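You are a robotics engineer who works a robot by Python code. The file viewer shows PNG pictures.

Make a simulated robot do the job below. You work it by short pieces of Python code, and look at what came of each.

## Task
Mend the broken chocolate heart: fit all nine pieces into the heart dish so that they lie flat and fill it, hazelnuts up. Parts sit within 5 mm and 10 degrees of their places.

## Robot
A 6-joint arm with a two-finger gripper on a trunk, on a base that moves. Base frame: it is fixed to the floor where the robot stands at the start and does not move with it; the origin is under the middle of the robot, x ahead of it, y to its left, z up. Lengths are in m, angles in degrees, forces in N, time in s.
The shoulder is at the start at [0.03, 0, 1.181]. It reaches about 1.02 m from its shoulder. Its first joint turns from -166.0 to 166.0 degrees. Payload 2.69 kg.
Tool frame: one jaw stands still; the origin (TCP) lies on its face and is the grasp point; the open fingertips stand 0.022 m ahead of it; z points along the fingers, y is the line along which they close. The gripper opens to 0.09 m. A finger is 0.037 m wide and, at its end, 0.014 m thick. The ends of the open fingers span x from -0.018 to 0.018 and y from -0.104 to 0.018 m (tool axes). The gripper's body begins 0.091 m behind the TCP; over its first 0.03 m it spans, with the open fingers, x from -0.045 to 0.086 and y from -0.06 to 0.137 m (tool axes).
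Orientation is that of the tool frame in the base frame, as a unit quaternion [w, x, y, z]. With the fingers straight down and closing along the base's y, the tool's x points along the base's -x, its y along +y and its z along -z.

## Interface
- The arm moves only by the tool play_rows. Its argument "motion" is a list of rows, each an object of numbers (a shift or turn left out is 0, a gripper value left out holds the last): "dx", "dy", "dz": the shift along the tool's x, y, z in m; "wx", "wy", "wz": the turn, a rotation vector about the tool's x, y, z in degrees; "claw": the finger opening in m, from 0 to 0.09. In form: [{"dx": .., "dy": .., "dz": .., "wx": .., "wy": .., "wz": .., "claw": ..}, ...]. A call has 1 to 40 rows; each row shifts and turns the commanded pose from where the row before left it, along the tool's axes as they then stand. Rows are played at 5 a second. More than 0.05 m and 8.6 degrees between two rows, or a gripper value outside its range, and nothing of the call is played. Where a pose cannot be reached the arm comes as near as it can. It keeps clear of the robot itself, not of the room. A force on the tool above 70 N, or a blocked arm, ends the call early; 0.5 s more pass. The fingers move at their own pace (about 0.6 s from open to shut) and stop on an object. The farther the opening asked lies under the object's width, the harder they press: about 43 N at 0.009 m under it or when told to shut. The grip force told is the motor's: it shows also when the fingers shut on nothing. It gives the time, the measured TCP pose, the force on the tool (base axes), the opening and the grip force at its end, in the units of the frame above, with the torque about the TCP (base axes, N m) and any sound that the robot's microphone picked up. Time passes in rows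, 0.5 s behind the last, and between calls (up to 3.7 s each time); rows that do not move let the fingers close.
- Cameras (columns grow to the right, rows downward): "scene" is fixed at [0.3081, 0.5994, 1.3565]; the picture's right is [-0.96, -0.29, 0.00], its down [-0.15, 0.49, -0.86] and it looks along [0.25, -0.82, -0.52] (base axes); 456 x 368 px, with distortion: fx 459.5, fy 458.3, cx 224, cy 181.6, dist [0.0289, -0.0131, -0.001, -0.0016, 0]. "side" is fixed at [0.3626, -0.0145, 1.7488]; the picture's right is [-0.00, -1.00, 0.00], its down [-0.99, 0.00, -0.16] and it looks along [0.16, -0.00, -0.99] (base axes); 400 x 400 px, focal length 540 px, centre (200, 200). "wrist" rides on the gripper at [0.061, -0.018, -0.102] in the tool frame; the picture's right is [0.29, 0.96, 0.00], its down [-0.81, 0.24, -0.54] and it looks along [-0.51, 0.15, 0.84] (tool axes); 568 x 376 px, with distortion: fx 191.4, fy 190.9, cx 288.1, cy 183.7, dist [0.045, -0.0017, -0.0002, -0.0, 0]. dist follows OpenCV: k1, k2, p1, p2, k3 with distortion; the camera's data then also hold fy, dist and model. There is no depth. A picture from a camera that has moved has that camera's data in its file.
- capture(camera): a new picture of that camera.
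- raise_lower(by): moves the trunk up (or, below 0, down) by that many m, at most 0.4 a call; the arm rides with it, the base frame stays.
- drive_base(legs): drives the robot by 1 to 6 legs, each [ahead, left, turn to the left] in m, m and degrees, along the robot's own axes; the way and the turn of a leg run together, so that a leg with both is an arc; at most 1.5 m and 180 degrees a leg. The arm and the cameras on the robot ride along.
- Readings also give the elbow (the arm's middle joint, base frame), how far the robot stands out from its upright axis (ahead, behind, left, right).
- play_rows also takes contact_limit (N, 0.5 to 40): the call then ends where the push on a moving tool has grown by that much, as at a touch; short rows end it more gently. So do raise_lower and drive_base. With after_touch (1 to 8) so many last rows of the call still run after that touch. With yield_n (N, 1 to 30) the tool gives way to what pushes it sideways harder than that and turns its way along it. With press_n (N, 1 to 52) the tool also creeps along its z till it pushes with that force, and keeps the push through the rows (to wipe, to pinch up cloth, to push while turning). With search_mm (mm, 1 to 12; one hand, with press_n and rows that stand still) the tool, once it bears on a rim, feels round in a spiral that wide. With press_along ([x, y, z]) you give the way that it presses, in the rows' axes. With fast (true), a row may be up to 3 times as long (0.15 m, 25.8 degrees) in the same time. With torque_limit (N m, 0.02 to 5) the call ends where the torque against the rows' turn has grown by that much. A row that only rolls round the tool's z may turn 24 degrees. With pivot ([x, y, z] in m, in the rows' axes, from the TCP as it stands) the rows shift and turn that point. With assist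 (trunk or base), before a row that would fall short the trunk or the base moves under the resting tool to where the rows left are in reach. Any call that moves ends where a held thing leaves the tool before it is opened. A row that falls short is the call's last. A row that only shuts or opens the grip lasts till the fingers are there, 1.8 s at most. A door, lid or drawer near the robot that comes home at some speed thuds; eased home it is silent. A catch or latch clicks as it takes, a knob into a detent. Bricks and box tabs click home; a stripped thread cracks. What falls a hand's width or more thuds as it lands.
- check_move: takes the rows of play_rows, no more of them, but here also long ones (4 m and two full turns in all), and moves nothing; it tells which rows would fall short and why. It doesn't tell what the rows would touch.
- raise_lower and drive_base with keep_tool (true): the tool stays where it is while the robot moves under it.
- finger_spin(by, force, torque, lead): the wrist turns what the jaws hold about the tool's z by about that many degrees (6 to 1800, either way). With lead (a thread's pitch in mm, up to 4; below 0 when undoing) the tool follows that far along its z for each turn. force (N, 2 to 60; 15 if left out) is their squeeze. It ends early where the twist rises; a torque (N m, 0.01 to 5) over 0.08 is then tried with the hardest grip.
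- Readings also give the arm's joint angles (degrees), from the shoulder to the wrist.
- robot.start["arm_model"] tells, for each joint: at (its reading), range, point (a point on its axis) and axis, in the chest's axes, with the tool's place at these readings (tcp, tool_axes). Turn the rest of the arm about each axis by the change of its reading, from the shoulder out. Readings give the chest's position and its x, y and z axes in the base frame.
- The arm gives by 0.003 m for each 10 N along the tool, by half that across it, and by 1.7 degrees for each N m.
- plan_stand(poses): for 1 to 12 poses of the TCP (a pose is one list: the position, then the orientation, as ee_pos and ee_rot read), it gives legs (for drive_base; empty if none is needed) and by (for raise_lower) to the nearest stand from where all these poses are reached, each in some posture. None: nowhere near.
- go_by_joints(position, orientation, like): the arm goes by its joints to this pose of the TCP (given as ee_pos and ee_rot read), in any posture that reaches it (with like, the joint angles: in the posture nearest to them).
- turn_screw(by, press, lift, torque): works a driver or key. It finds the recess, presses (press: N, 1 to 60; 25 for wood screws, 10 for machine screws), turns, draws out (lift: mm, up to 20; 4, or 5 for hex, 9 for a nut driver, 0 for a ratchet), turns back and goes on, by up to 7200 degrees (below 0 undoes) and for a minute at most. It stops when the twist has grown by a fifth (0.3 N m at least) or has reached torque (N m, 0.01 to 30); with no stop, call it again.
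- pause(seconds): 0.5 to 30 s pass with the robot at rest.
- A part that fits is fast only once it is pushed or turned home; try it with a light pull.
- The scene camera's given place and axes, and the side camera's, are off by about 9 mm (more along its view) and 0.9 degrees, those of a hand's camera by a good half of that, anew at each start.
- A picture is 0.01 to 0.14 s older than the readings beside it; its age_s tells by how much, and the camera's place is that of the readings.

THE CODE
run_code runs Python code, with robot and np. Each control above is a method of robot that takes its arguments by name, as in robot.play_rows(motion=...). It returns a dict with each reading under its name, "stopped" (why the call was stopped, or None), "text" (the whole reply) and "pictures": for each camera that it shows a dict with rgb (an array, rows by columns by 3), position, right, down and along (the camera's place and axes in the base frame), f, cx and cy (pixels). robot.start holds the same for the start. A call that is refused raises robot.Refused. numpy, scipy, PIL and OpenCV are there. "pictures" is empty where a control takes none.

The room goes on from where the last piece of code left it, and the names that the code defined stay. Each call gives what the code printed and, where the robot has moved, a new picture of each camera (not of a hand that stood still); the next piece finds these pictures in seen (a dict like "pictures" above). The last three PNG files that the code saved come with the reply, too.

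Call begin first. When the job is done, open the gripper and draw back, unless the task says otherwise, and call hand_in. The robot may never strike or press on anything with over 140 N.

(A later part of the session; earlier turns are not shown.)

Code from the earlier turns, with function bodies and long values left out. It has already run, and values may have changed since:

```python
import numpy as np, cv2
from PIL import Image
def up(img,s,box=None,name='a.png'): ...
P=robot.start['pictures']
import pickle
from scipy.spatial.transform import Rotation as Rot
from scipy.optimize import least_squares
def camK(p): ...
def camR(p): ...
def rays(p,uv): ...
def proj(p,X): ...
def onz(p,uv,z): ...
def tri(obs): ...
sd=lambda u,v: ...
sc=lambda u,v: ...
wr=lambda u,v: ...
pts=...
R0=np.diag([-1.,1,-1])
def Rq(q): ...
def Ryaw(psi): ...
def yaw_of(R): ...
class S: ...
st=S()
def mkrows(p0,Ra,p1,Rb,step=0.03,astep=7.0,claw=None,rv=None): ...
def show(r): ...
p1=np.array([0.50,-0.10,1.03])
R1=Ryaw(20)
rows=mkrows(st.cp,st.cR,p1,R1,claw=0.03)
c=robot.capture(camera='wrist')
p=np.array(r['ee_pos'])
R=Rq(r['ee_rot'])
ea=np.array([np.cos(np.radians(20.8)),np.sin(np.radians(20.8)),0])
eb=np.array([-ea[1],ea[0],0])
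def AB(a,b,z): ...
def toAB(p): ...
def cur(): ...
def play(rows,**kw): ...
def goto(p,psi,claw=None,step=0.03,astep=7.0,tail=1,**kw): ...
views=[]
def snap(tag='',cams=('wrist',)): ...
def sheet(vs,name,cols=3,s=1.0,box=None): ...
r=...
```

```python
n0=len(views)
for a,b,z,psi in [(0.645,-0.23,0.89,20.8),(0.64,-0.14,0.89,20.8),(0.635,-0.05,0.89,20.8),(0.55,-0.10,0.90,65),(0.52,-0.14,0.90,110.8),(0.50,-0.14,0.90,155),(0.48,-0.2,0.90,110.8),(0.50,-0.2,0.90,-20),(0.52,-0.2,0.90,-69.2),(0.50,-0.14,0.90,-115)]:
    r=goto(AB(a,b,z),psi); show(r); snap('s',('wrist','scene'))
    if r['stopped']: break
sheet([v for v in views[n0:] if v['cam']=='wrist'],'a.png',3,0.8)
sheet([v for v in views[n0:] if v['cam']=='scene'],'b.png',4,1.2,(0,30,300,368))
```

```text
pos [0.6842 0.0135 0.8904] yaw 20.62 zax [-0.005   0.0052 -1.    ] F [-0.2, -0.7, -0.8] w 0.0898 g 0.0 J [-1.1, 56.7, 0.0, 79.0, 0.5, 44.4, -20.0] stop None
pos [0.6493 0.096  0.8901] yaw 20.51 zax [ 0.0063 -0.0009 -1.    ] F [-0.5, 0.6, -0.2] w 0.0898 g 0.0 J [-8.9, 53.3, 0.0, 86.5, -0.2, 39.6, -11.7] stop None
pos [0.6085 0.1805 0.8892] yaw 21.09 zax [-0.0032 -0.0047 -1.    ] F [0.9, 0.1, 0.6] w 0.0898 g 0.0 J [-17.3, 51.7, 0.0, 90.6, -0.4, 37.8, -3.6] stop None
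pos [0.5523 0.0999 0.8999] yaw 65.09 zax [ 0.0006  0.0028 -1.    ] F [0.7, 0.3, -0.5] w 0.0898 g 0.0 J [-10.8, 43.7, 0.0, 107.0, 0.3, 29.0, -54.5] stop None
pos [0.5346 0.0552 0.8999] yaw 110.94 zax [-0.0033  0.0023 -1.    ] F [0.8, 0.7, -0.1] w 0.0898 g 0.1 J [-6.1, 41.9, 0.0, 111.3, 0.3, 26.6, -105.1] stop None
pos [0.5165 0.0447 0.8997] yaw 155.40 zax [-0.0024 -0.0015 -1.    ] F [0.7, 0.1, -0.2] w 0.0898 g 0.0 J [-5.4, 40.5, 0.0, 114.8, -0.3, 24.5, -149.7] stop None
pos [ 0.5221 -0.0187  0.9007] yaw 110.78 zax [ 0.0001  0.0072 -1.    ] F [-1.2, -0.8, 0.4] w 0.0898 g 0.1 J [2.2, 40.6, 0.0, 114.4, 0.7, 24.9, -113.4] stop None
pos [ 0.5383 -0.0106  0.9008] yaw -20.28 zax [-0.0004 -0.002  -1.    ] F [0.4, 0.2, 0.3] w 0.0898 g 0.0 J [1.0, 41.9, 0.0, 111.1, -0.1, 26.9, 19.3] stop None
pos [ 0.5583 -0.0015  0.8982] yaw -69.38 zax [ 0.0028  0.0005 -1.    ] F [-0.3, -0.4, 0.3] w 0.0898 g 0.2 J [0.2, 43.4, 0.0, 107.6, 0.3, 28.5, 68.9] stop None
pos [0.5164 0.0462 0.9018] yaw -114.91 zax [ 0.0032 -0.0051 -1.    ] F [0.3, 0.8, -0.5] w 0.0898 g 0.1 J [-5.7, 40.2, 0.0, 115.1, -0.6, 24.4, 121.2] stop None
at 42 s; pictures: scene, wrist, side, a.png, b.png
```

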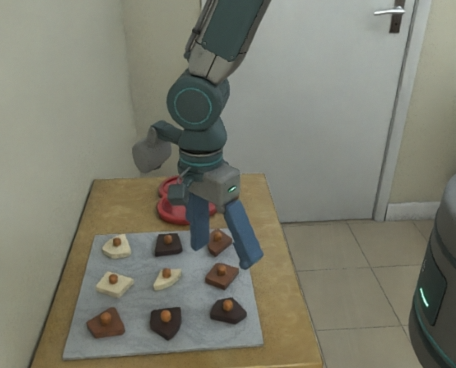

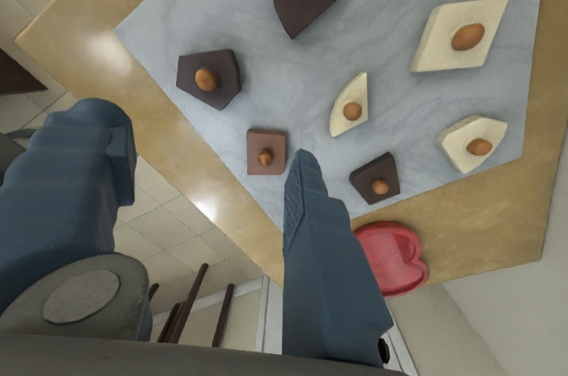

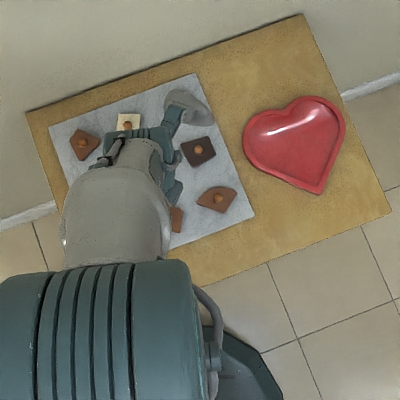

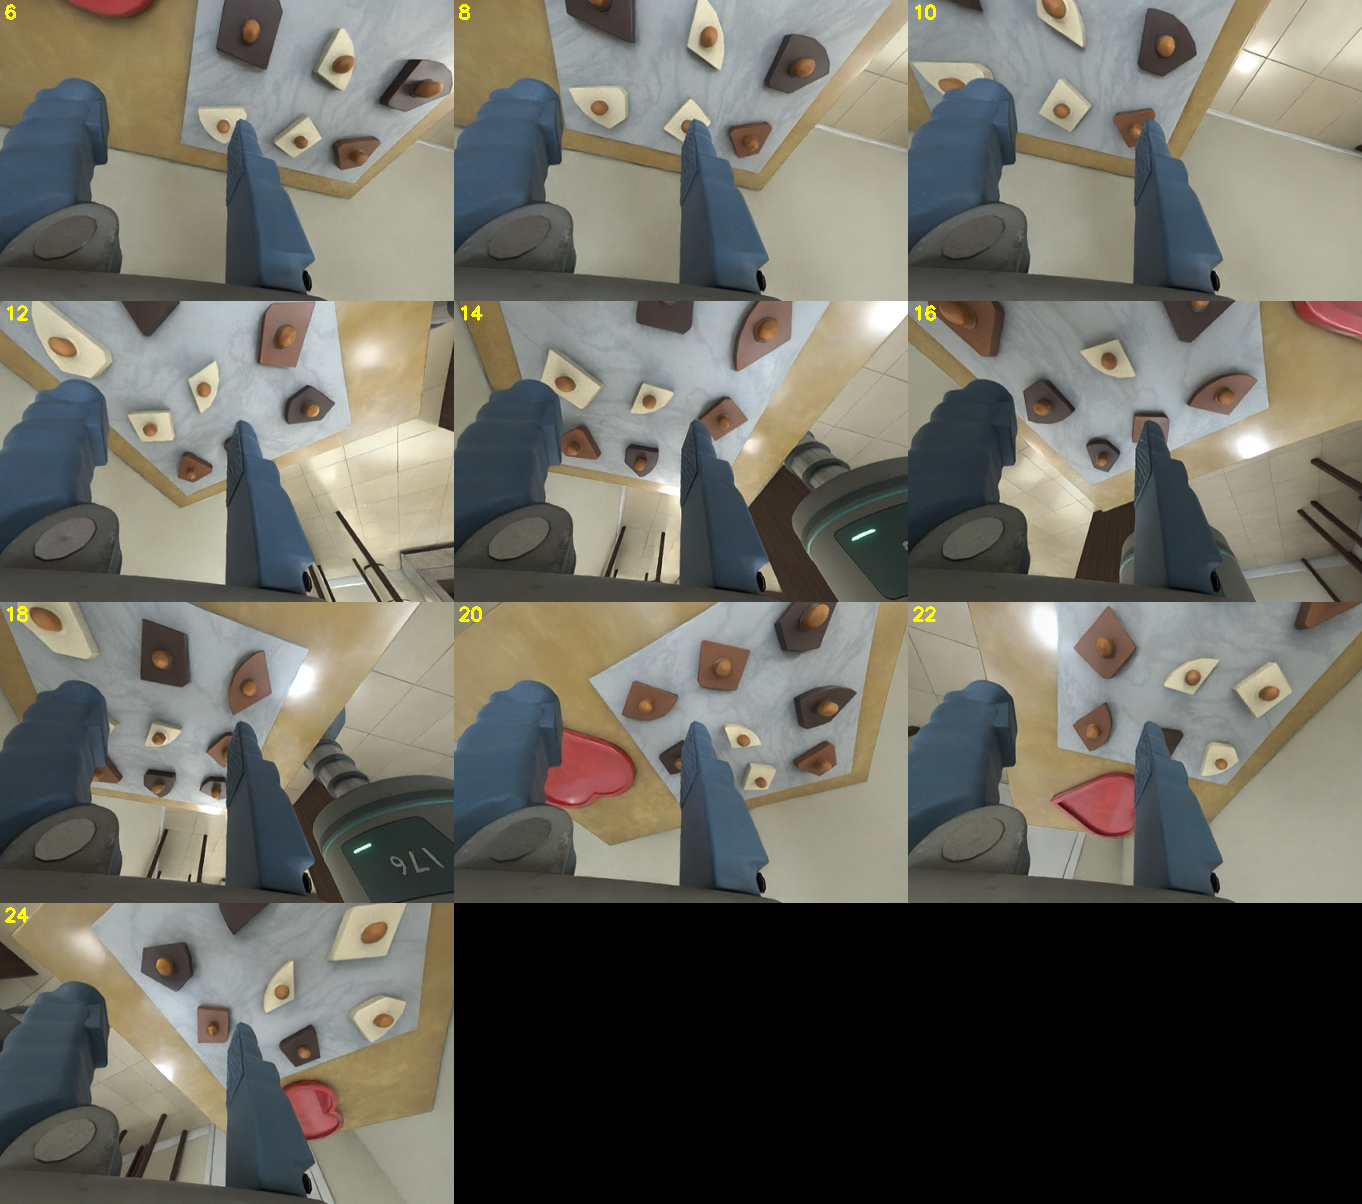

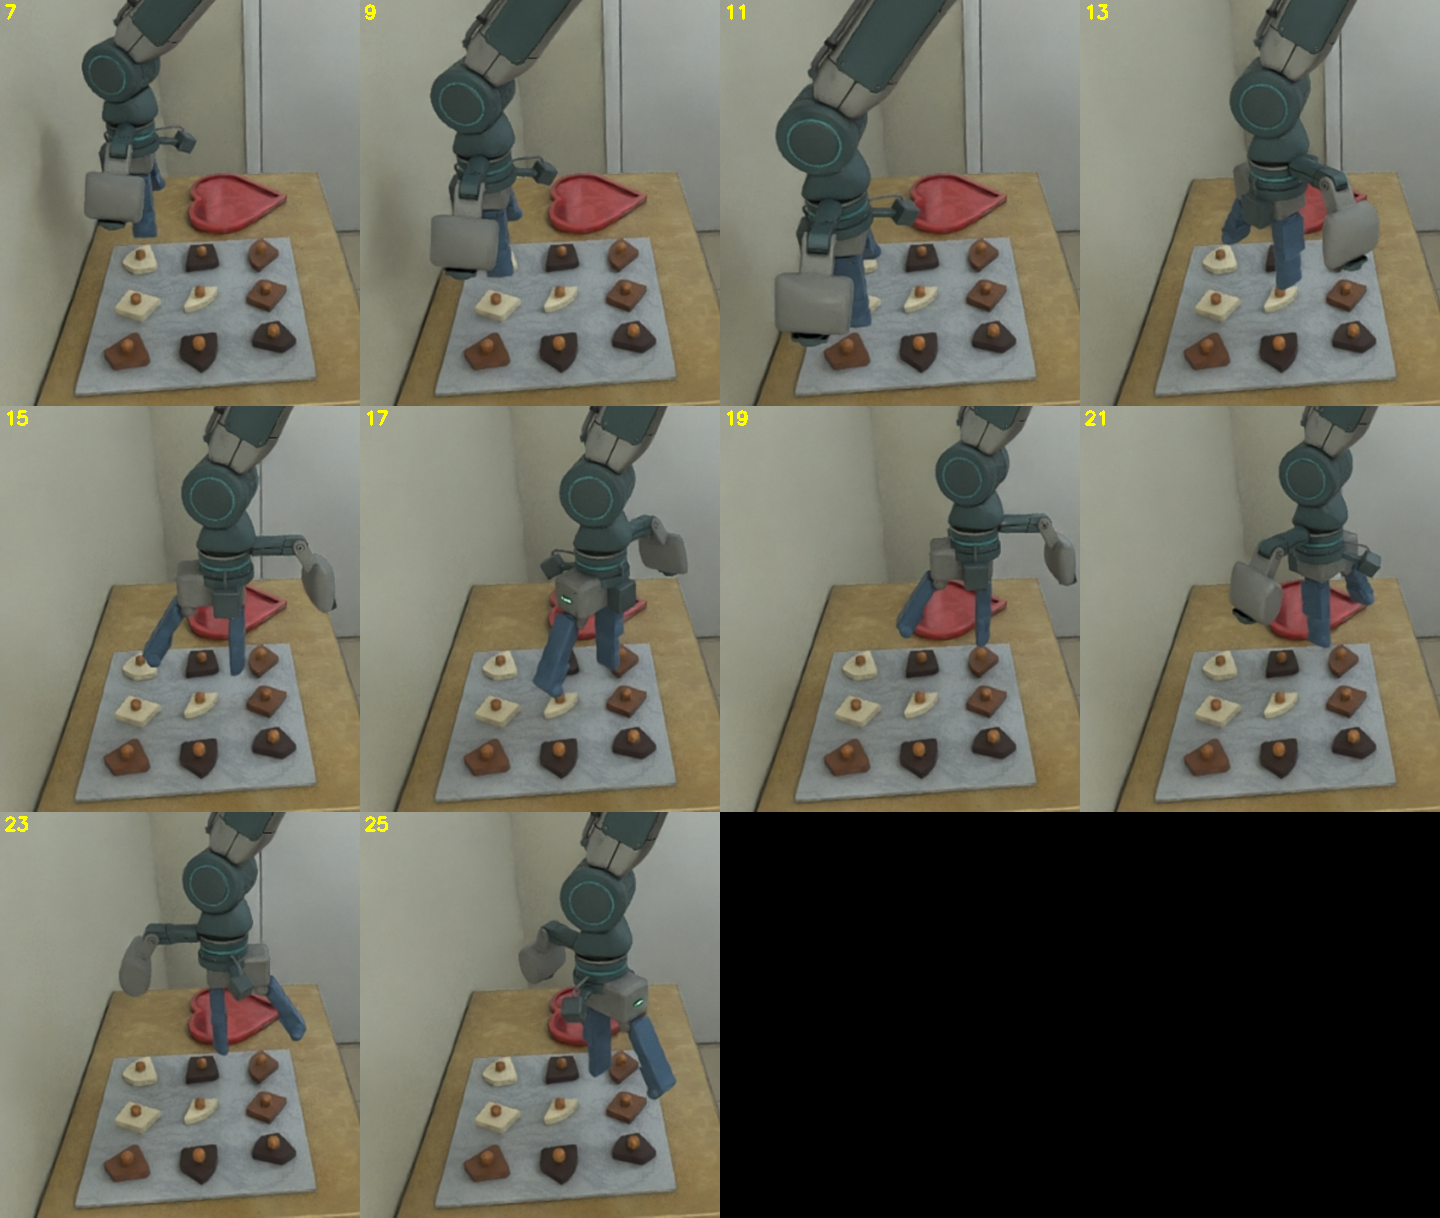

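```python
n0=len(views)
for a,b,z,psi in [(0.52,-0.36,0.92,-69.2),(0.52,-0.44,0.90,-69.2),(0.52,-0.44,0.90,-115),(0.56,-0.44,0.90,-20),(0.58,-0.36,0.90,20.8),(0.63,-0.38,0.92,20.8),(0.55,-0.42,0.88,20.8),(0.60,-0.42,0.88,20.8),(0.56,-0.33,0.90,65),(0.50,-0.32,0.90,110.8),(0.50,-0.38,0.88,110.8),(0.46,-0.35,0.90,155)]:
    r=goto(AB(a,b,z),psi); show(r); snap('d')
    if r['stopped']: break
sheet([v for v in views[n0:] if v['cam']=='wrist'],'a.png',3,0.8)
```

```text
pos [ 0.6141 -0.1504  0.9174] yaw -69.38 zax [ 0.0046  0.0066 -1.    ] F [-0.3, -1.0, -0.1] w 0.0898 g 0.1 J [14.6, 48.3, 0.0, 92.0, 0.7, 39.5, 54.1] stop None
pos [ 0.6419 -0.2255  0.9028] yaw -69.22 zax [ 0.0005 -0.0028 -1.    ] F [0.2, 0.1, 0.6] w 0.0898 g 0.0 J [20.3, 55.2, 0.0, 79.9, -0.3, 44.6, 49.1] stop None
pos [ 0.6421 -0.229   0.8998] yaw -115.07 zax [-0.0055  0.0012 -1.    ] F [-0.6, -0.5, 0.3] w 0.0898 g 0.1 J [20.4, 55.7, 0.0, 79.1, -0.1, 45.4, 94.7] stop None
pos [ 0.6799 -0.2118  0.8997] yaw -20.04 zax [ 0.005   0.0052 -1.    ] F [0.3, -0.3, 1.2] w 0.0898 g 0.0 J [18.1, 59.1, 0.0, 71.6, 0.4, 48.9, 1.6] stop None
pos [ 0.6706 -0.1308  0.8995] yaw 20.73 zax [ 0.003  -0.0055 -1.    ] F [-0.8, 0.3, 0.6] w 0.0898 g 0.0 J [11.4, 55.4, 0.0, 79.8, -0.4, 44.3, -31.8] stop None
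pos [ 0.7234 -0.1313  0.9205] yaw 20.85 zax [-0.0027  0.0036 -1.    ] F [0.2, 0.5, -0.4] w 0.0898 g 0.1 J [10.8, 60.7, 0.0, 64.7, 0.2, 54.5, -31.7] stop None
pos [ 0.6635 -0.1983  0.8808] yaw 20.87 zax [ 0.0016  0.0023 -1.    ] F [0.8, 0.1, 0.6] w 0.0898 g 0.0 J [17.4, 58.7, 0.0, 76.5, 0.4, 44.6, -38.5] stop None
pos [ 0.7105 -0.1795  0.8781] yaw 20.85 zax [-0.0012 -0.0043 -1.    ] F [-0.4, -0.1, 0.4] w 0.0898 g 0.0 J [14.6, 64.0, 0.0, 64.7, -0.3, 51.1, -35.2] stop None
pos [ 0.6398 -0.1088  0.9013] yaw 64.93 zax [-0.0023 -0.0038 -1.    ] F [-0.6, -0.5, 0.1] w 0.0898 g 0.1 J [9.9, 51.6, 0.0, 88.0, -0.2, 40.2, -74.8] stop None
pos [ 0.5815 -0.1201  0.9012] yaw 110.78 zax [ 0.0018  0.0061 -1.    ] F [-0.5, 0.1, 0.1] w 0.0898 g 0.0 J [12.5, 46.5, 0.0, 100.2, 0.7, 33.1, -124.0] stop None
pos [ 0.6019 -0.179   0.8796] yaw 110.78 zax [-0.0011 -0.0016 -1.    ] F [-0.9, -0.3, -0.7] w 0.0898 g 0.0 J [17.3, 51.8, 0.0, 92.1, 0.1, 35.8, -128.1] stop None
pos [ 0.556  -0.163   0.9011] yaw 155.40 zax [ 0.002  -0.0004 -1.    ] F [1.3, -0.1, 0.1] w 0.0898 g 0.1 J [17.3, 45.3, 0.0, 102.9, 0.0, 31.7, -172.7] stop None
at 69 s; pictures: scene, wrist, side, a.png
```

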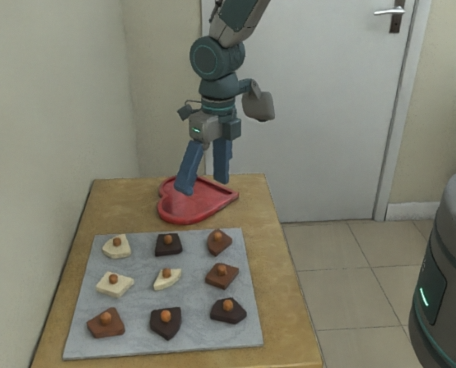

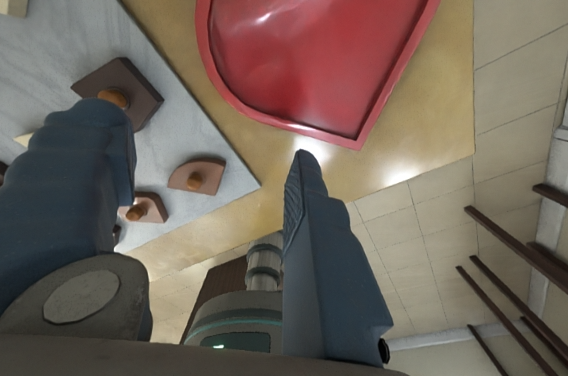

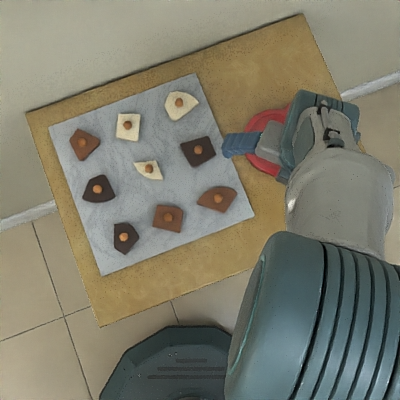

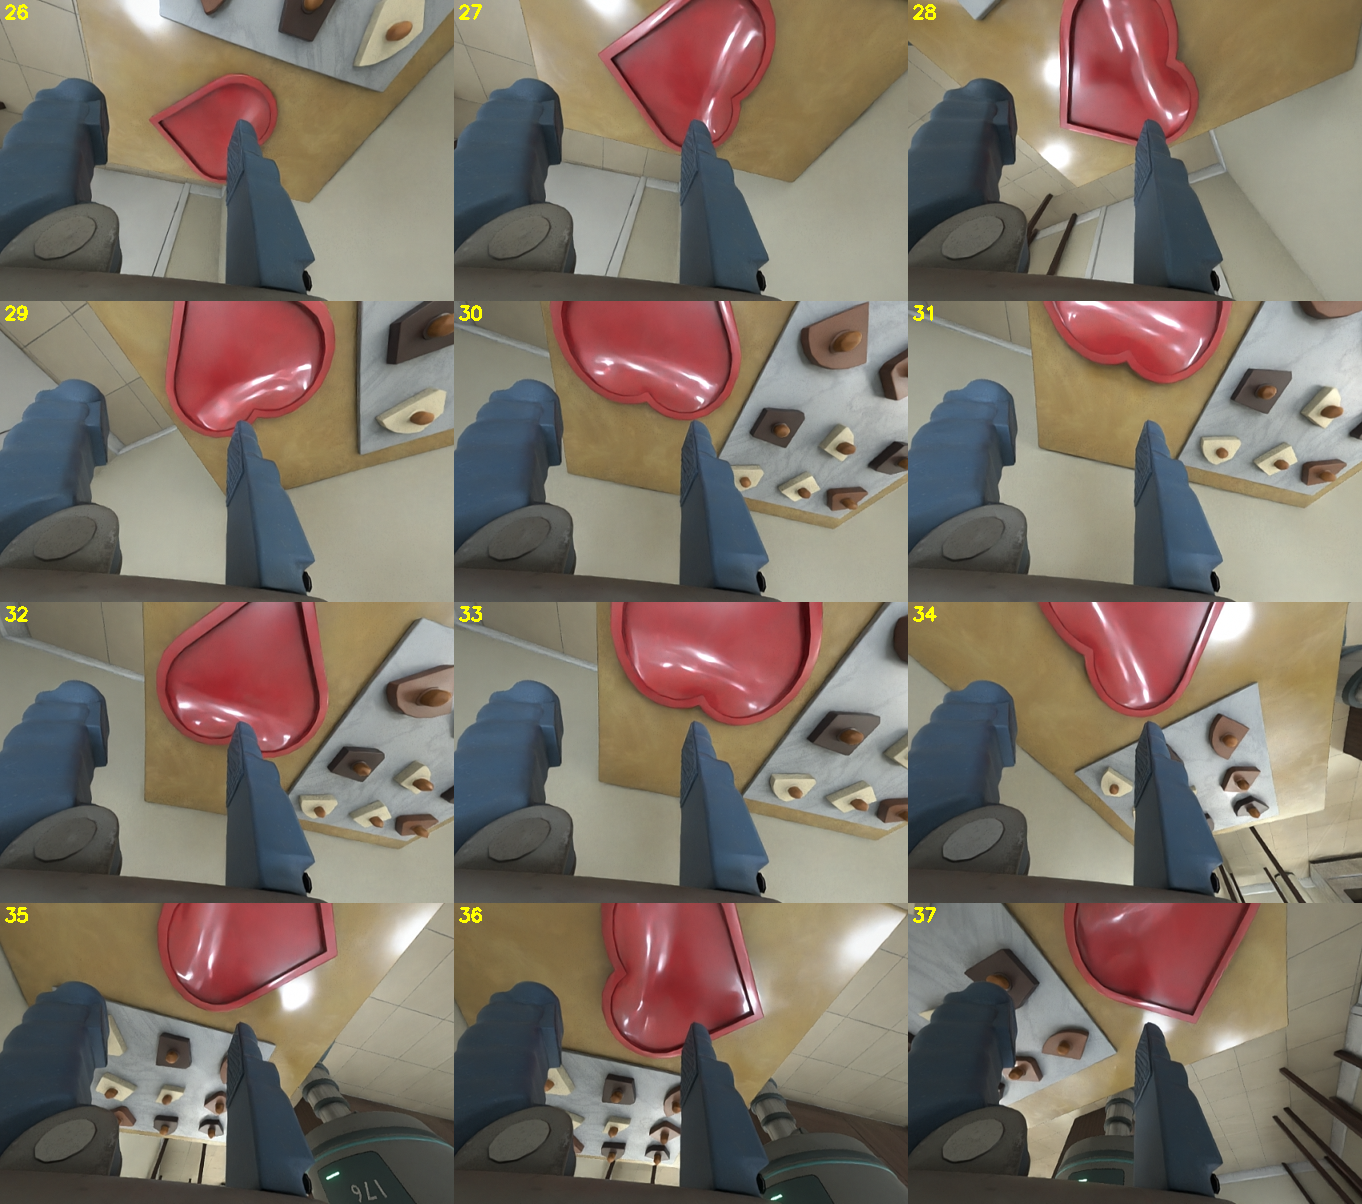

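```python
pickle.dump(views,open('views.pkl','wb'))
nuts0=np.array([tri(pts['n%d'%i])[0] for i in range(9)])
def virt(v,X,half=0.03,N=200):
    # virtual camera looking at X, with up = world z projected
    d=X-v['position']; D=np.linalg.norm(d); d=d/D
    r=np.cross(d,[0,0,1.]); r/=np.linalg.norm(r); dn=np.cross(d,r)
    g=np.linspace(-half,half,N); U,V=np.meshgrid(g,g)
    W=X+U[...,None]*r+V[...,None]*dn
    uv=proj(v,W.reshape(-1,3)).reshape(N,N,2).astype(np.float32)
    return cv2.remap(v['rgb'],uv[...,0],uv[...,1],cv2.INTER_CUBIC),r,dn
ims=[virt(views[j],nuts0[i],0.045,300)[0] for j,i in [(3,1),(5,8),(6,7),(8,0),(10,4),(12,0),(18,0),(32,2),(33,1),(29,0),(26,0),(24,3)]]
sheet(ims,'a.png',4)
```

```text
at 69 s; pictures: a.png
```

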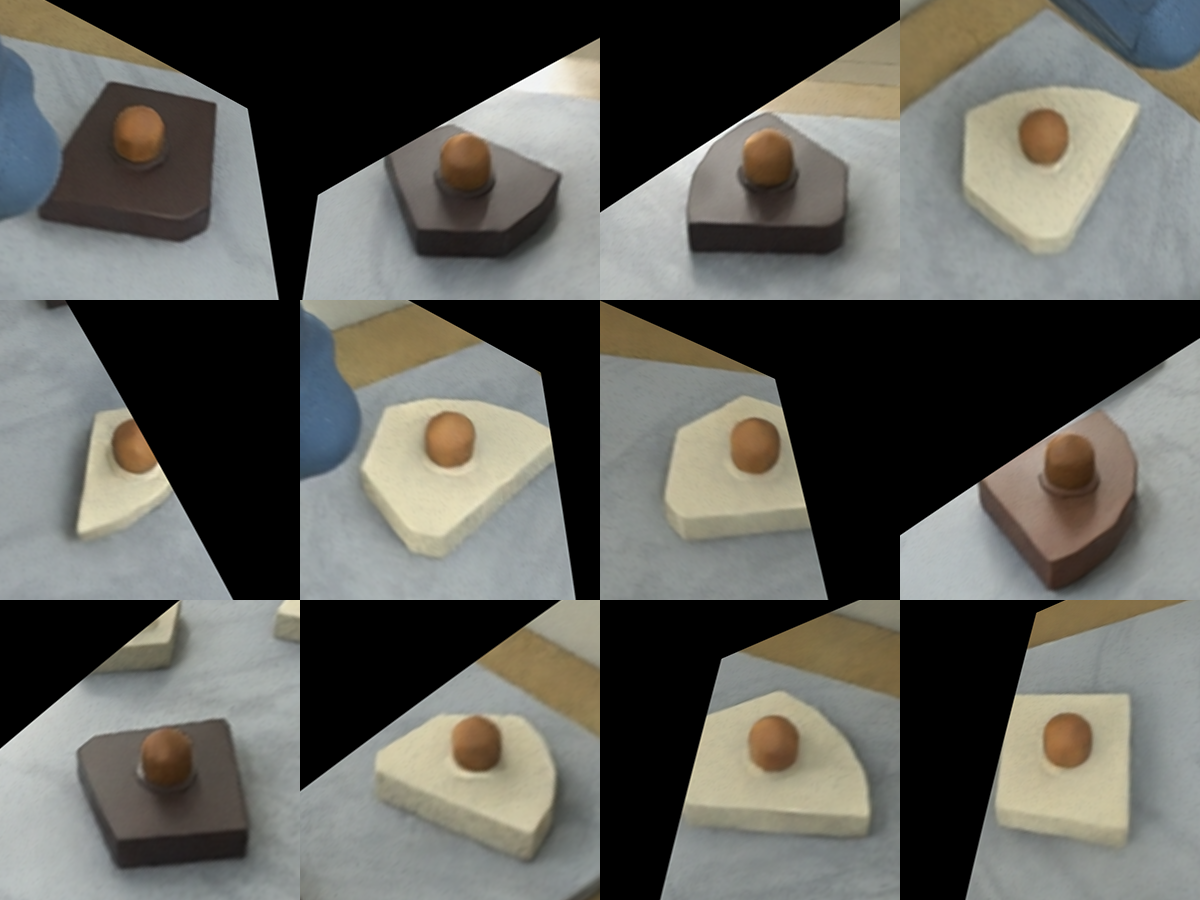

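```python
from scipy import ndimage as ndi
wv=[v for v in views if v['cam']=='wrist']
# finger mask (open jaw)
stack=np.array([v['rgb'] for v in wv]).astype(float)
med=np.median(stack,0)
blue=(med[...,2]-med[...,0]>14)
fm=np.zeros((376,568),np.uint8)
cv2.fillPoly(fm,[np.array([(0,180),(8,160),(26,150),(34,130),(44,123),(46,112),(68,108),(80,97),(100,95),(122,103),(134,120),(138,160),(136,207),(120,210),(117,252),(140,256),(152,272),(155,338),(280,350),(282,255),(282,185),(298,147),(310,148),(322,165),(331,195),(346,200),(352,230),(394,320),(394,362),(420,376),(0,376)])],1)
fm=cv2.dilate(fm,np.ones((5,5),np.uint8))
im=med.astype(np.uint8).copy(); cs,_=cv2.findContours(fm,cv2.RETR_EXTERNAL,cv2.CHAIN_APPROX_NONE); cv2.drawContours(im,cs,-1,(255,0,0),1)
up(im,2,None,'b.png')
def detect_nut(v,X,half=0.02,N=120,mask=fm,dbg=None):
    c=(X-v['position'])@camR(v)
    if c[2]<0.03: return None
    uv=proj(v,X)[0]
    H,W=v['rgb'].shape[:2]
    if not(0<uv[0]<W and 0<uv[1]<H): return None
    im,r,dn=virt(v,X,half,N)
    vm=dict(v); vm['rgb']=(255*(1-mask)).astype(np.uint8) if mask is not None else np.full((H,W),255,np.uint8)
    ok=virt(vm,X,half,N)[0]>250
    f=cv2.GaussianBlur(im.astype(np.float32),(0,0),1.0)
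    s=(f[...,0]-f[...,2])/(f.sum(2)+10)
    yy,xx=np.mgrid[:N,:N]; rr=np.hypot(xx-(N-1)/2,yy-(N-1)/2)*2*half/(N-1)
    sin_=np.percentile(s[rr<0.006],70); ring=(rr>0.011)&(rr<0.015)&ok
    if ring.sum()<50: return None
    sout=np.median(s[ring])
    if sin_<0.2 or sin_-sout<0.06: return None
    m=s>(sin_+sout)/2-0.1*(sin_-sout)
    m=ndi.binary_opening(ndi.binary_fill_holes(m),iterations=3)
    lab,n=ndi.label(m)
    if n==0: return None
    k=np.bincount(lab[rr<0.006]);k[0]=0
    if k.max()==0: return None
    m=lab==k.argmax()
    px=2*half/(N-1); area=m.sum()*px*px
    if (~ok&ndi.binary_dilation(m,iterations=3)).any(): return None
    if not(150e-6<area<260e-6): return None
    cy,cx=ndi.center_of_mass(m)
    Xp=X+(cx-(N-1)/2)*px*r+(cy-(N-1)/2)*px*dn
    if dbg is not None:
        o=im.copy(); cs,_=cv2.findContours(m.astype(np.uint8),cv2.RETR_EXTERNAL,cv2.CHAIN_APPROX_NONE); cv2.drawContours(o,cs,-1,(0,255,0),1); dbg.append(o)
    return proj(v,Xp)[0],area
obs=[];dbg=[]
for v in wv:
    for i in range(9):
        d=detect_nut(v,nuts0[i],dbg=dbg)
        if d is not None: obs.append((v['id'],i,d[0],d[1]))
print(len(obs),np.bincount([o[1] for o in obs]))
sheet(dbg,'a.png',14,0.8)
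```

```text
97 [16 13  6 13 19  5  3 11 11]
at 69 s; pictures: b.png, a.png
```

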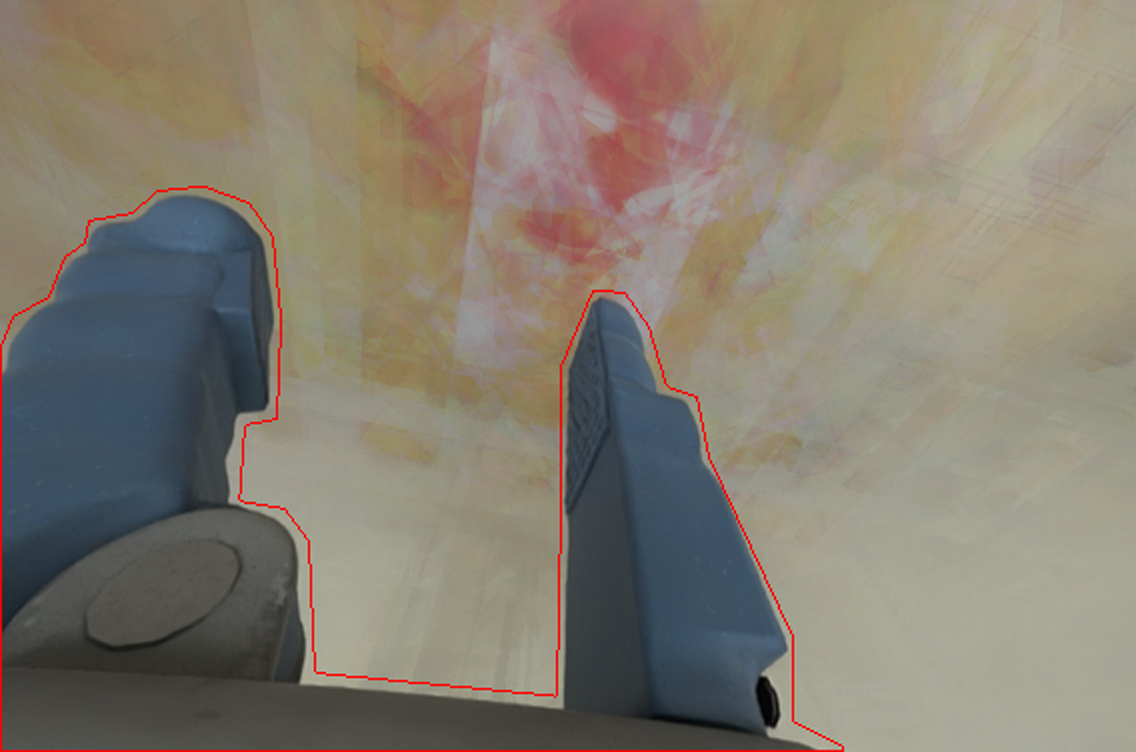

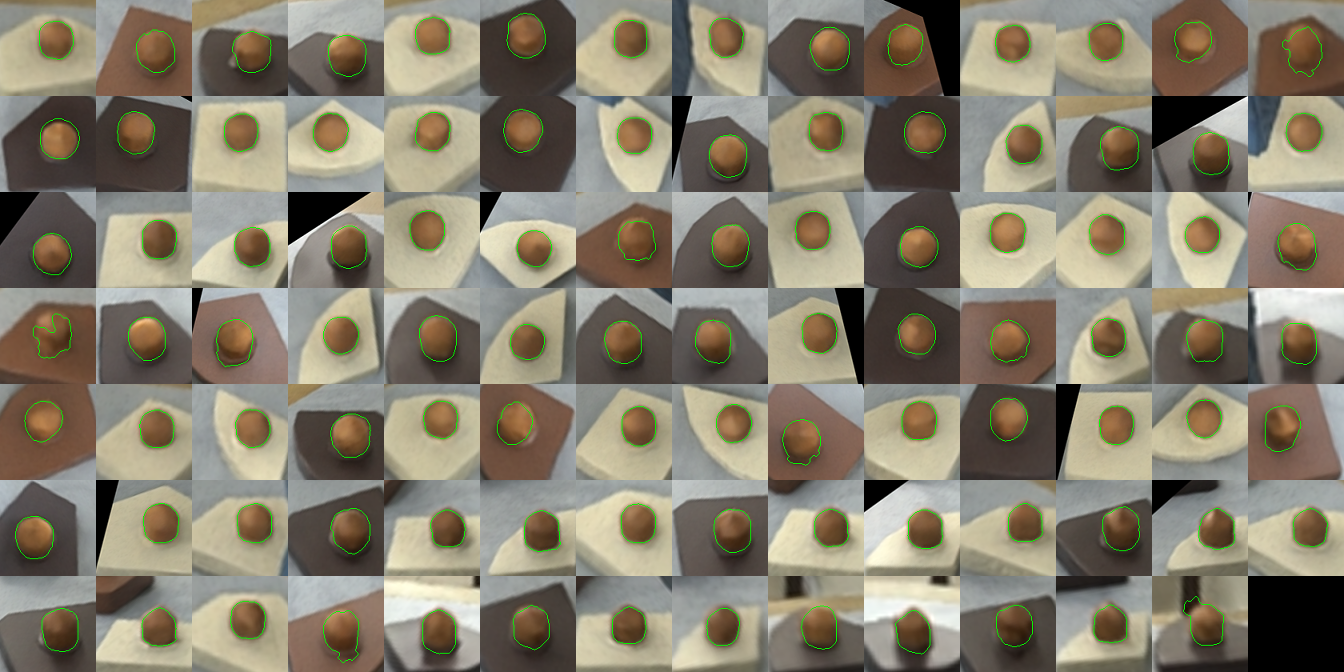

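```python
def corr(v,he,dv=None):
    R=camR(v); p=v['position']+R@he[:3]; R=R@Rot.from_rotvec(he[3:6]).as_matrix()
    if dv is not None:
        p=p+dv[:3]; R=Rot.from_rotvec(dv[3:6]).as_matrix()@R
    o=dict(v); o['position']=p; o['right'],o['down'],o['along']=R.T
    return o
def res(x,ob):
    he=x[:6]; Np=x[6:33].reshape(9,3); out=[];cache={}
    for j,i,uv,a in ob:
        if j not in cache: cache[j]=corr(views[j],he)
        out.append((proj(cache[j],Np[i])[0]-uv)*(0.3 if i in(2,5,6) else 1))
    return np.concatenate(out)
x0=np.r_[np.zeros(6),nuts0.ravel()]
s=least_squares(res,x0,args=(obs,),loss='soft_l1',f_scale=0.5)
print(s.x[:3],np.degrees(s.x[3:6])); print(s.x[6:].reshape(9,3)); rr=s.fun.reshape(-1,2); print('rms',np.sqrt((rr**2).mean()))
for j in sorted(set(o[0] for o in obs)):
    print(j,[ (o[1],np.round(rr[k],1).tolist()) for k,o in enumerate(obs) if o[0]==j])
for v in wv[:8]:
    print(v['ee_R'].T@(v['position']-v['ee_pos']), (v['ee_R'].T@camR(v))[:,2])
```

```text
[-0.0009  0.0111 -0.0235] [-0.1381  0.2165 -0.1617]
[[ 0.6987  0.0147  0.8475]
 [ 0.6119 -0.02    0.8476]
 [ 0.5243 -0.0544  0.8462]
 [ 0.6561  0.1065  0.8477]
 [ 0.5771  0.0675  0.8476]
 [ 0.4897  0.0333  0.8462]
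 [ 0.6245  0.1865  0.8445]
 [ 0.5398  0.1572  0.8463]
 [ 0.4564  0.1087  0.8467]]
rms 0.655685865107424
0 [(0, [0.2, 0.3]), (5, [-0.2, 0.1]), (7, [-0.1, 0.2]), (8, [-0.6, 0.6])]
1 [(0, [-0.1, -0.9]), (1, [-1.1, -0.7]), (3, [-0.1, -1.1]), (4, [-0.5, -0.9]), (8, [-1.1, -2.0])]
2 [(2, [0.2, 0.3]), (3, [0.4, 0.9]), (4, [0.2, 1.5]), (5, [0.0, 0.1]), (6, [0.2, 0.3]), (8, [0.7, 0.0])]
3 [(1, [1.7, -0.2]), (3, [1.0, -0.7]), (4, [1.3, -0.4])]
4 [(0, [0.4, -0.1]), (1, [0.3, -0.1]), (4, [0.6, -0.0]), (8, [0.5, -0.1])]
5 [(0, [1.1, -0.6]), (1, [0.8, -0.6]), (4, [0.9, -0.6]), (7, [0.8, -0.9]), (8, [0.2, -0.3])]
6 [(0, [0.5, -0.3]), (1, [-0.0, -1.0]), (3, [0.7, -0.2]), (4, [1.0, -0.5]), (7, [0.7, -0.2])]
8 [(0, [-0.9, 0.5]), (4, [-1.8, 0.7]), (6, [-0.1, -0.2]), (7, [-1.1, 0.5])]
10 [(3, [0.1, 0.1]), (7, [-0.7, 0.7])]
12 [(0, [-0.0, 0.9]), (3, [-0.4, 0.0]), (4, [-1.1, -0.1]), (5, [-0.3, -0.0]), (6, [-0.0, -0.0]), (8, [-2.6, -0.5])]
14 [(2, [0.8, 0.2]), (4, [1.2, -0.1]), (7, [1.3, 0.1])]
16 [(4, [-0.1, -0.4]), (7, [0.0, -0.0]), (8, [-0.3, -0.5])]
18 [(0, [-1.4, -0.2]), (1, [-0.3, -0.4]), (2, [0.3, -0.3]), (4, [-0.1, 0.4]), (7, [0.4, 0.5]), (8, [0.1, 0.4])]
20 [(2, [-0.1, 0.3]), (3, [0.3, 0.7]), (4, [0.4, 1.2]), (7, [0.3, 0.2])]
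22 [(0, [0.1, -0.2]), (2, [-0.0, -0.1]), (3, [-0.0, 0.2]), (4, [-0.1, 0.3]), (5, [-0.2, -0.1])]
24 [(0, [-0.5, 0.2]), (1, [0.1, 0.4]), (3, [-0.1, 0.4]), (4, [-0.1, 0.2]), (5, [-0.3, 0.1]), (8, [-0.2, 0.1])]
26 [(0, [-0.2, 0.3])]
30 [(0, [0.2, -0.1]), (1, [-0.3, 0.3]), (3, [-0.1, -0.1]), (4, [0.1, 0.4])]
31 [(0, [-0.5, -0.4]), (1, [-1.7, 0.1]), (3, [-0.8, -0.4]), (4, [-1.8, -0.1])]
32 [(0, [0.6, -0.6]), (1, [0.3, -0.2]), (4, [0.3, -0.6])]
33 [(0, [0.3, 1.1]), (1, [0.2, 2.0]), (3, [0.0, 0.6])]
34 [(0, [-0.3, 0.1]), (2, [0.0, 0.1]), (8, [-0.4, 0.3])]
35 [(1, [-1.3, 0.3]), (3, [-0.7, 0.3]), (4, [-0.8, 0.3]), (7, [-0.1, -0.4]), (8, [-0.6, 0.4])]
36 [(1, [-0.0, 0.2]), (4, [0.4, -0.2]), (7, [0.6, -2.3])]
[ 0.0608 -0.0177 -0.1027] [-0.5106  0.1558  0.8456]
[ 0.0596 -0.0179 -0.1017] [-0.5153  0.1566  0.8426]
[ 0.0608 -0.0184 -0.1014] [-0.5124  0.1552  0.8446]
[ 0.0611 -0.0188 -0.1019] [-0.5152  0.1534  0.8432]
[ 0.0615 -0.0182 -0.1013] [-0.5152  0.1535  0.8432]
[ 0.0607 -0.0185 -0.1021] [-0.5138  0.1534  0.8441]
[ 0.0606 -0.0178 -0.1009] [-0.5143  0.1575  0.843 ]
[ 0.0617 -0.0169 -0.1016] [-0.5118  0.1554  0.8449]
at 69 s; pictures: none, as the robot has not moved
```

```python
Tc_p=np.mean([v['ee_R'].T@(v['position']-v['ee_pos']) for v in wv],0)
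Tc_R=Rot.from_matrix([v['ee_R'].T@camR(v) for v in wv]).mean().as_matrix()
print(Tc_p,Tc_R.T)
def from_ee(v,w=1.0):
    o=dict(v); p=v['ee_pos']+v['ee_R']@Tc_p; R=v['ee_R']@Tc_R
    o['position']=w*p+(1-w)*v['position']
    R=Rot.from_matrix([R,camR(v)]).mean(weights=[w+1e-9,1-w+1e-9]).as_matrix()
    o['right'],o['down'],o['along']=R.T; return o
for w in (0,0.5,1):
    vv={v['id']:from_ee(v,w) for v in wv}
    def res2(x):
        he=x[:6]; Np=x[6:33].reshape(9,3); out=[];cache={}
        for j,i,uv,a in obs:
            if j not in cache: cache[j]=corr(vv[j],he)
            out.append((proj(cache[j],Np[i])[0]-uv)*(0.3 if i in(2,5,6) else 1))
        return np.r_[np.concatenate(out),he[:3]/0.003*0.5]
    s=least_squares(res2,x0,loss='soft_l1',f_scale=0.5)
    print(w,s.x[:3],np.degrees(s.x[3:6]),np.sqrt((s.fun[:-3]**2).mean()),s.x[8::3])
```

```text
[ 0.0612 -0.018  -0.1021] [[ 0.2885  0.9575  0.0002]
 [-0.8079  0.2435 -0.5366]
 [-0.5139  0.1546  0.8438]]
0 [-0.001  -0.0023 -0.0027] [-0.166   0.2355 -0.1693] 0.6582112107039789 [0.8229 0.8229 0.8215 0.8231 0.823  0.8215 0.8197 0.8217 0.8221]
0.5 [-0.001  -0.0018 -0.0041] [-0.2322  0.1925 -0.1186] 0.5415126044143158 [0.8246 0.8244 0.8228 0.8246 0.8247 0.8221 0.8206 0.8235 0.8239]
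1 [-0.0009  0.0001 -0.0077] [-0.2753  0.1438 -0.0856] 0.6519282428836812 [0.8288 0.8284 0.8268 0.8286 0.8288 0.8254 0.8241 0.8278 0.8279]
at 69 s; pictures: none, as the robot has not moved
```

```python
vv={v['id']:from_ee(v,0.5) for v in wv}
ids=sorted(vv); ix={j:k for k,j in enumerate(ids)}
def res3(x):
    he=x[:6]; Np=x[6:33].reshape(9,3); dv=x[33:].reshape(-1,6); out=[]
    cams={j:corr(vv[j],he,dv[ix[j]]) for j in ids}
    for j in ids:
        ob=[o for o in obs if o[0]==j]
        if not ob: continue
        I=[o[1] for o in ob]
        out.append(((proj(cams[j],Np[I])-np.array([o[2] for o in ob]))*np.array([1/0.9 if i in(2,5,6) else 1/0.25 for i in I])[:,None]).ravel())
    return np.r_[np.concatenate(out),he[:3]/0.003,(dv[:,:3]/0.0005).ravel(),(dv[:,3:]/np.radians(0.12)).ravel()]
s=least_squares(res3,np.r_[x0,np.zeros(6*len(ids))],loss='soft_l1',f_scale=1.5,x_scale=0.001)
he=s.x[:6]; nuts=s.x[6:33].reshape(9,3); dv=s.x[33:].reshape(-1,6)
print(he[:3],np.degrees(he[3:]),'\n',nuts, np.sqrt((s.fun[:2*len(obs)]**2).mean()), dv.std(0))
cams={j:corr(vv[j],he,dv[ix[j]]) for j in ids}
def ortho(v,c,half,z,res=0.0005,mask=fm,half2=None):
    h2=half if half2 is None else half2
    nx=int(round(2*half/res)); ny=int(round(2*h2/res))
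    # image right = -y, image down = -x
    U,V=np.meshgrid((np.arange(nx)-(nx-1)/2)*res,(np.arange(ny)-(ny-1)/2)*res)
    W=np.stack([c[0]-V,c[1]-U,np.full_like(U,z)],-1).reshape(-1,3)
    cz=((W-v['position'])@camR(v))
    uv=proj(v,W).reshape(ny,nx,2).astype(np.float32)
    im=cv2.remap(v['rgb'],uv[...,0],uv[...,1],cv2.INTER_CUBIC)
    mm=(1-mask).astype(np.uint8) if mask is not None else np.ones(v['rgb'].shape[:2],np.uint8)
    mm=mm.copy(); mm[:2]=0;mm[-2:]=0;mm[:,:2]=0;mm[:,-2:]=0
    ok=(cv2.remap(mm,uv[...,0],uv[...,1],cv2.INTER_NEAREST)>0)&((cz[:,2]>0.02)&(np.hypot(cz[:,0],cz[:,1])<2.2*cz[:,2])).reshape(ny,nx)
    return im,ok
def mosaic(cs,c,half,z,res=0.0005):
    st_=[]
    for v in cs:
        im,ok=ortho(v,c,half,z,res); im=im.astype(np.float32); im[~ok]=np.nan; st_.append(im)
    return np.nan_to_num(np.nanmedian(np.array(st_),0)).astype(np.uint8)
import warnings; warnings.filterwarnings('ignore')
up(mosaic([cams[j] for j in ids if j<25],(0.575,0.07),0.2,0.8145,0.0004),1,None,'a.png')
up(mosaic([cams[j] for j in ids if j<25],(0.575,0.07),0.2,0.803,0.0004),1,None,'b.png')
```

```text
[-0.001  -0.0024 -0.0022] [-0.0918  0.1876 -0.0837] 
 [[ 0.6993  0.0142  0.8218]
 [ 0.6118 -0.0202  0.8216]
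 [ 0.5244 -0.0545  0.8208]
 [ 0.6567  0.1063  0.822 ]
 [ 0.5772  0.0675  0.8218]
 [ 0.4902  0.0334  0.8203]
 [ 0.6263  0.1877  0.8175]
 [ 0.5404  0.1569  0.8216]
 [ 0.4563  0.1088  0.8217]] 0.6474243420847451 [0.0003 0.0003 0.0004 0.0011 0.0008 0.0009]
at 69 s; pictures: a.png, b.png
```

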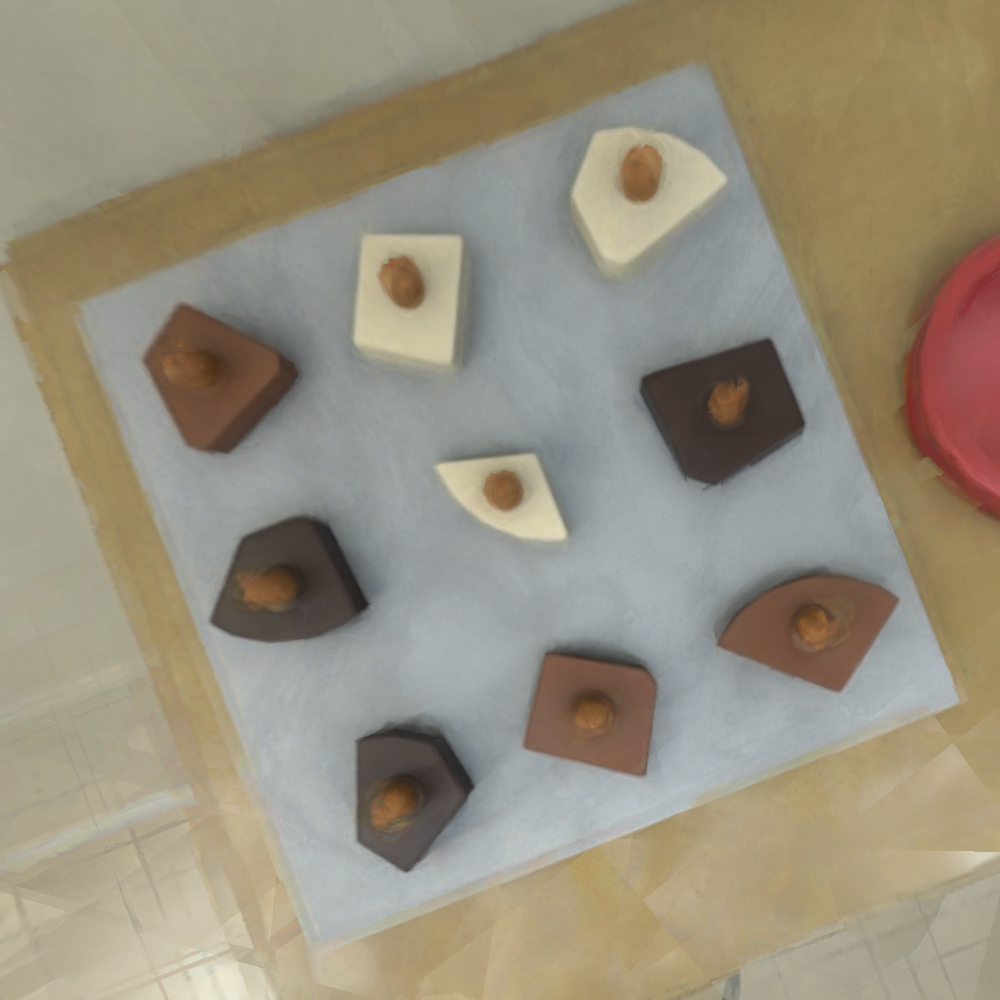

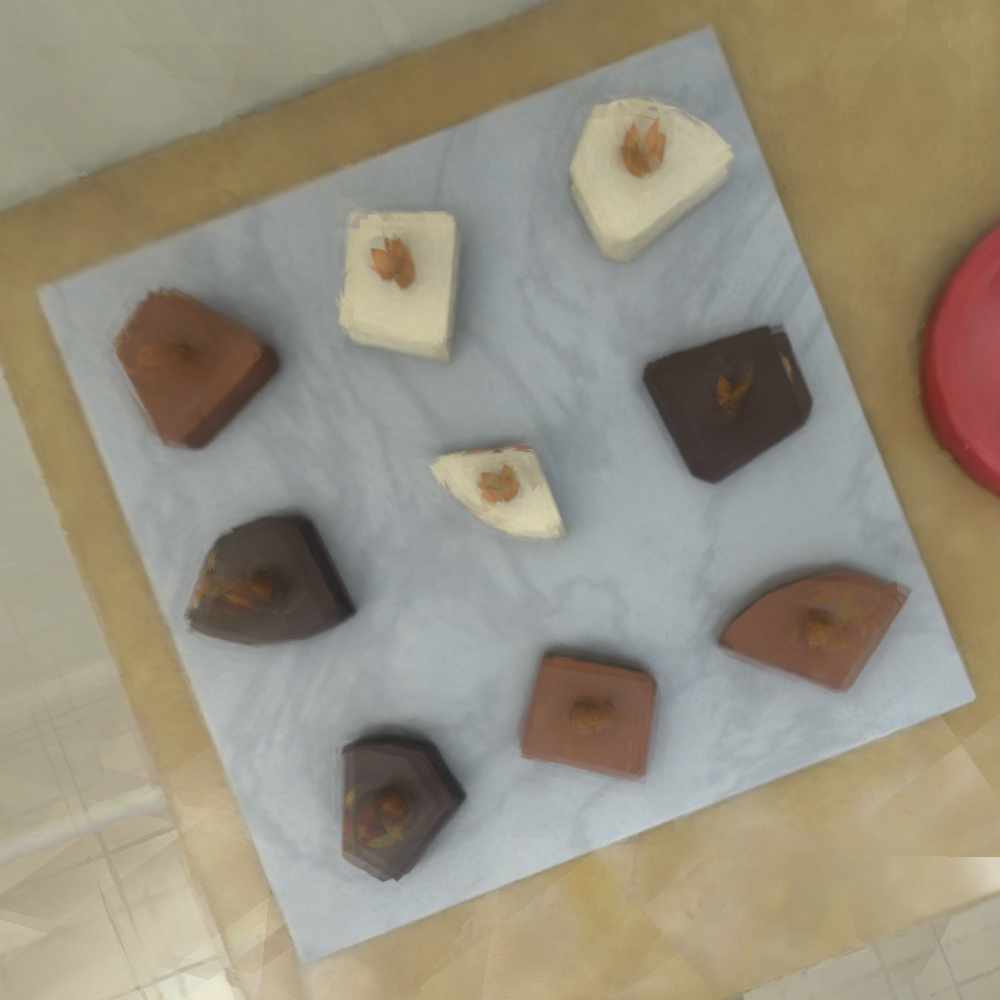

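```python
def bestviews(X,cs,n=6):
    sc_=[]
    for v in cs:
        im,ok=ortho(v,X,0.035,0.814,0.002)
        d=X-v['position']; ang=np.degrees(np.arctan2(np.hypot(d[0],d[1]),-d[2]))
        sc_.append(ang+100*(1-ok.mean()))
    return [cs[k] for k in np.argsort(sc_)[:n]]
ims=[]
for i in range(9):
    im=mosaic(bestviews(nuts[i],list(cams.values()),7),nuts[i],0.045,0.8135,0.0002).copy()
    cv2.putText(im,str(i),(5,25),0,0.8,(255,255,0),2); ims.append(im)
sheet(ims,'a.png',3)
dc=AB(0.5245,-0.40,0.8)
dviews=[cams[j] for j in ids if j>=26]
up(mosaic(dviews,dc,0.11,0.808,0.0002),1,None,'b.png')
up(mosaic(dviews,dc,0.11,0.800,0.0002),1,None,'c.png')
```

```text
at 69 s; pictures: a.png, b.png, c.png
```

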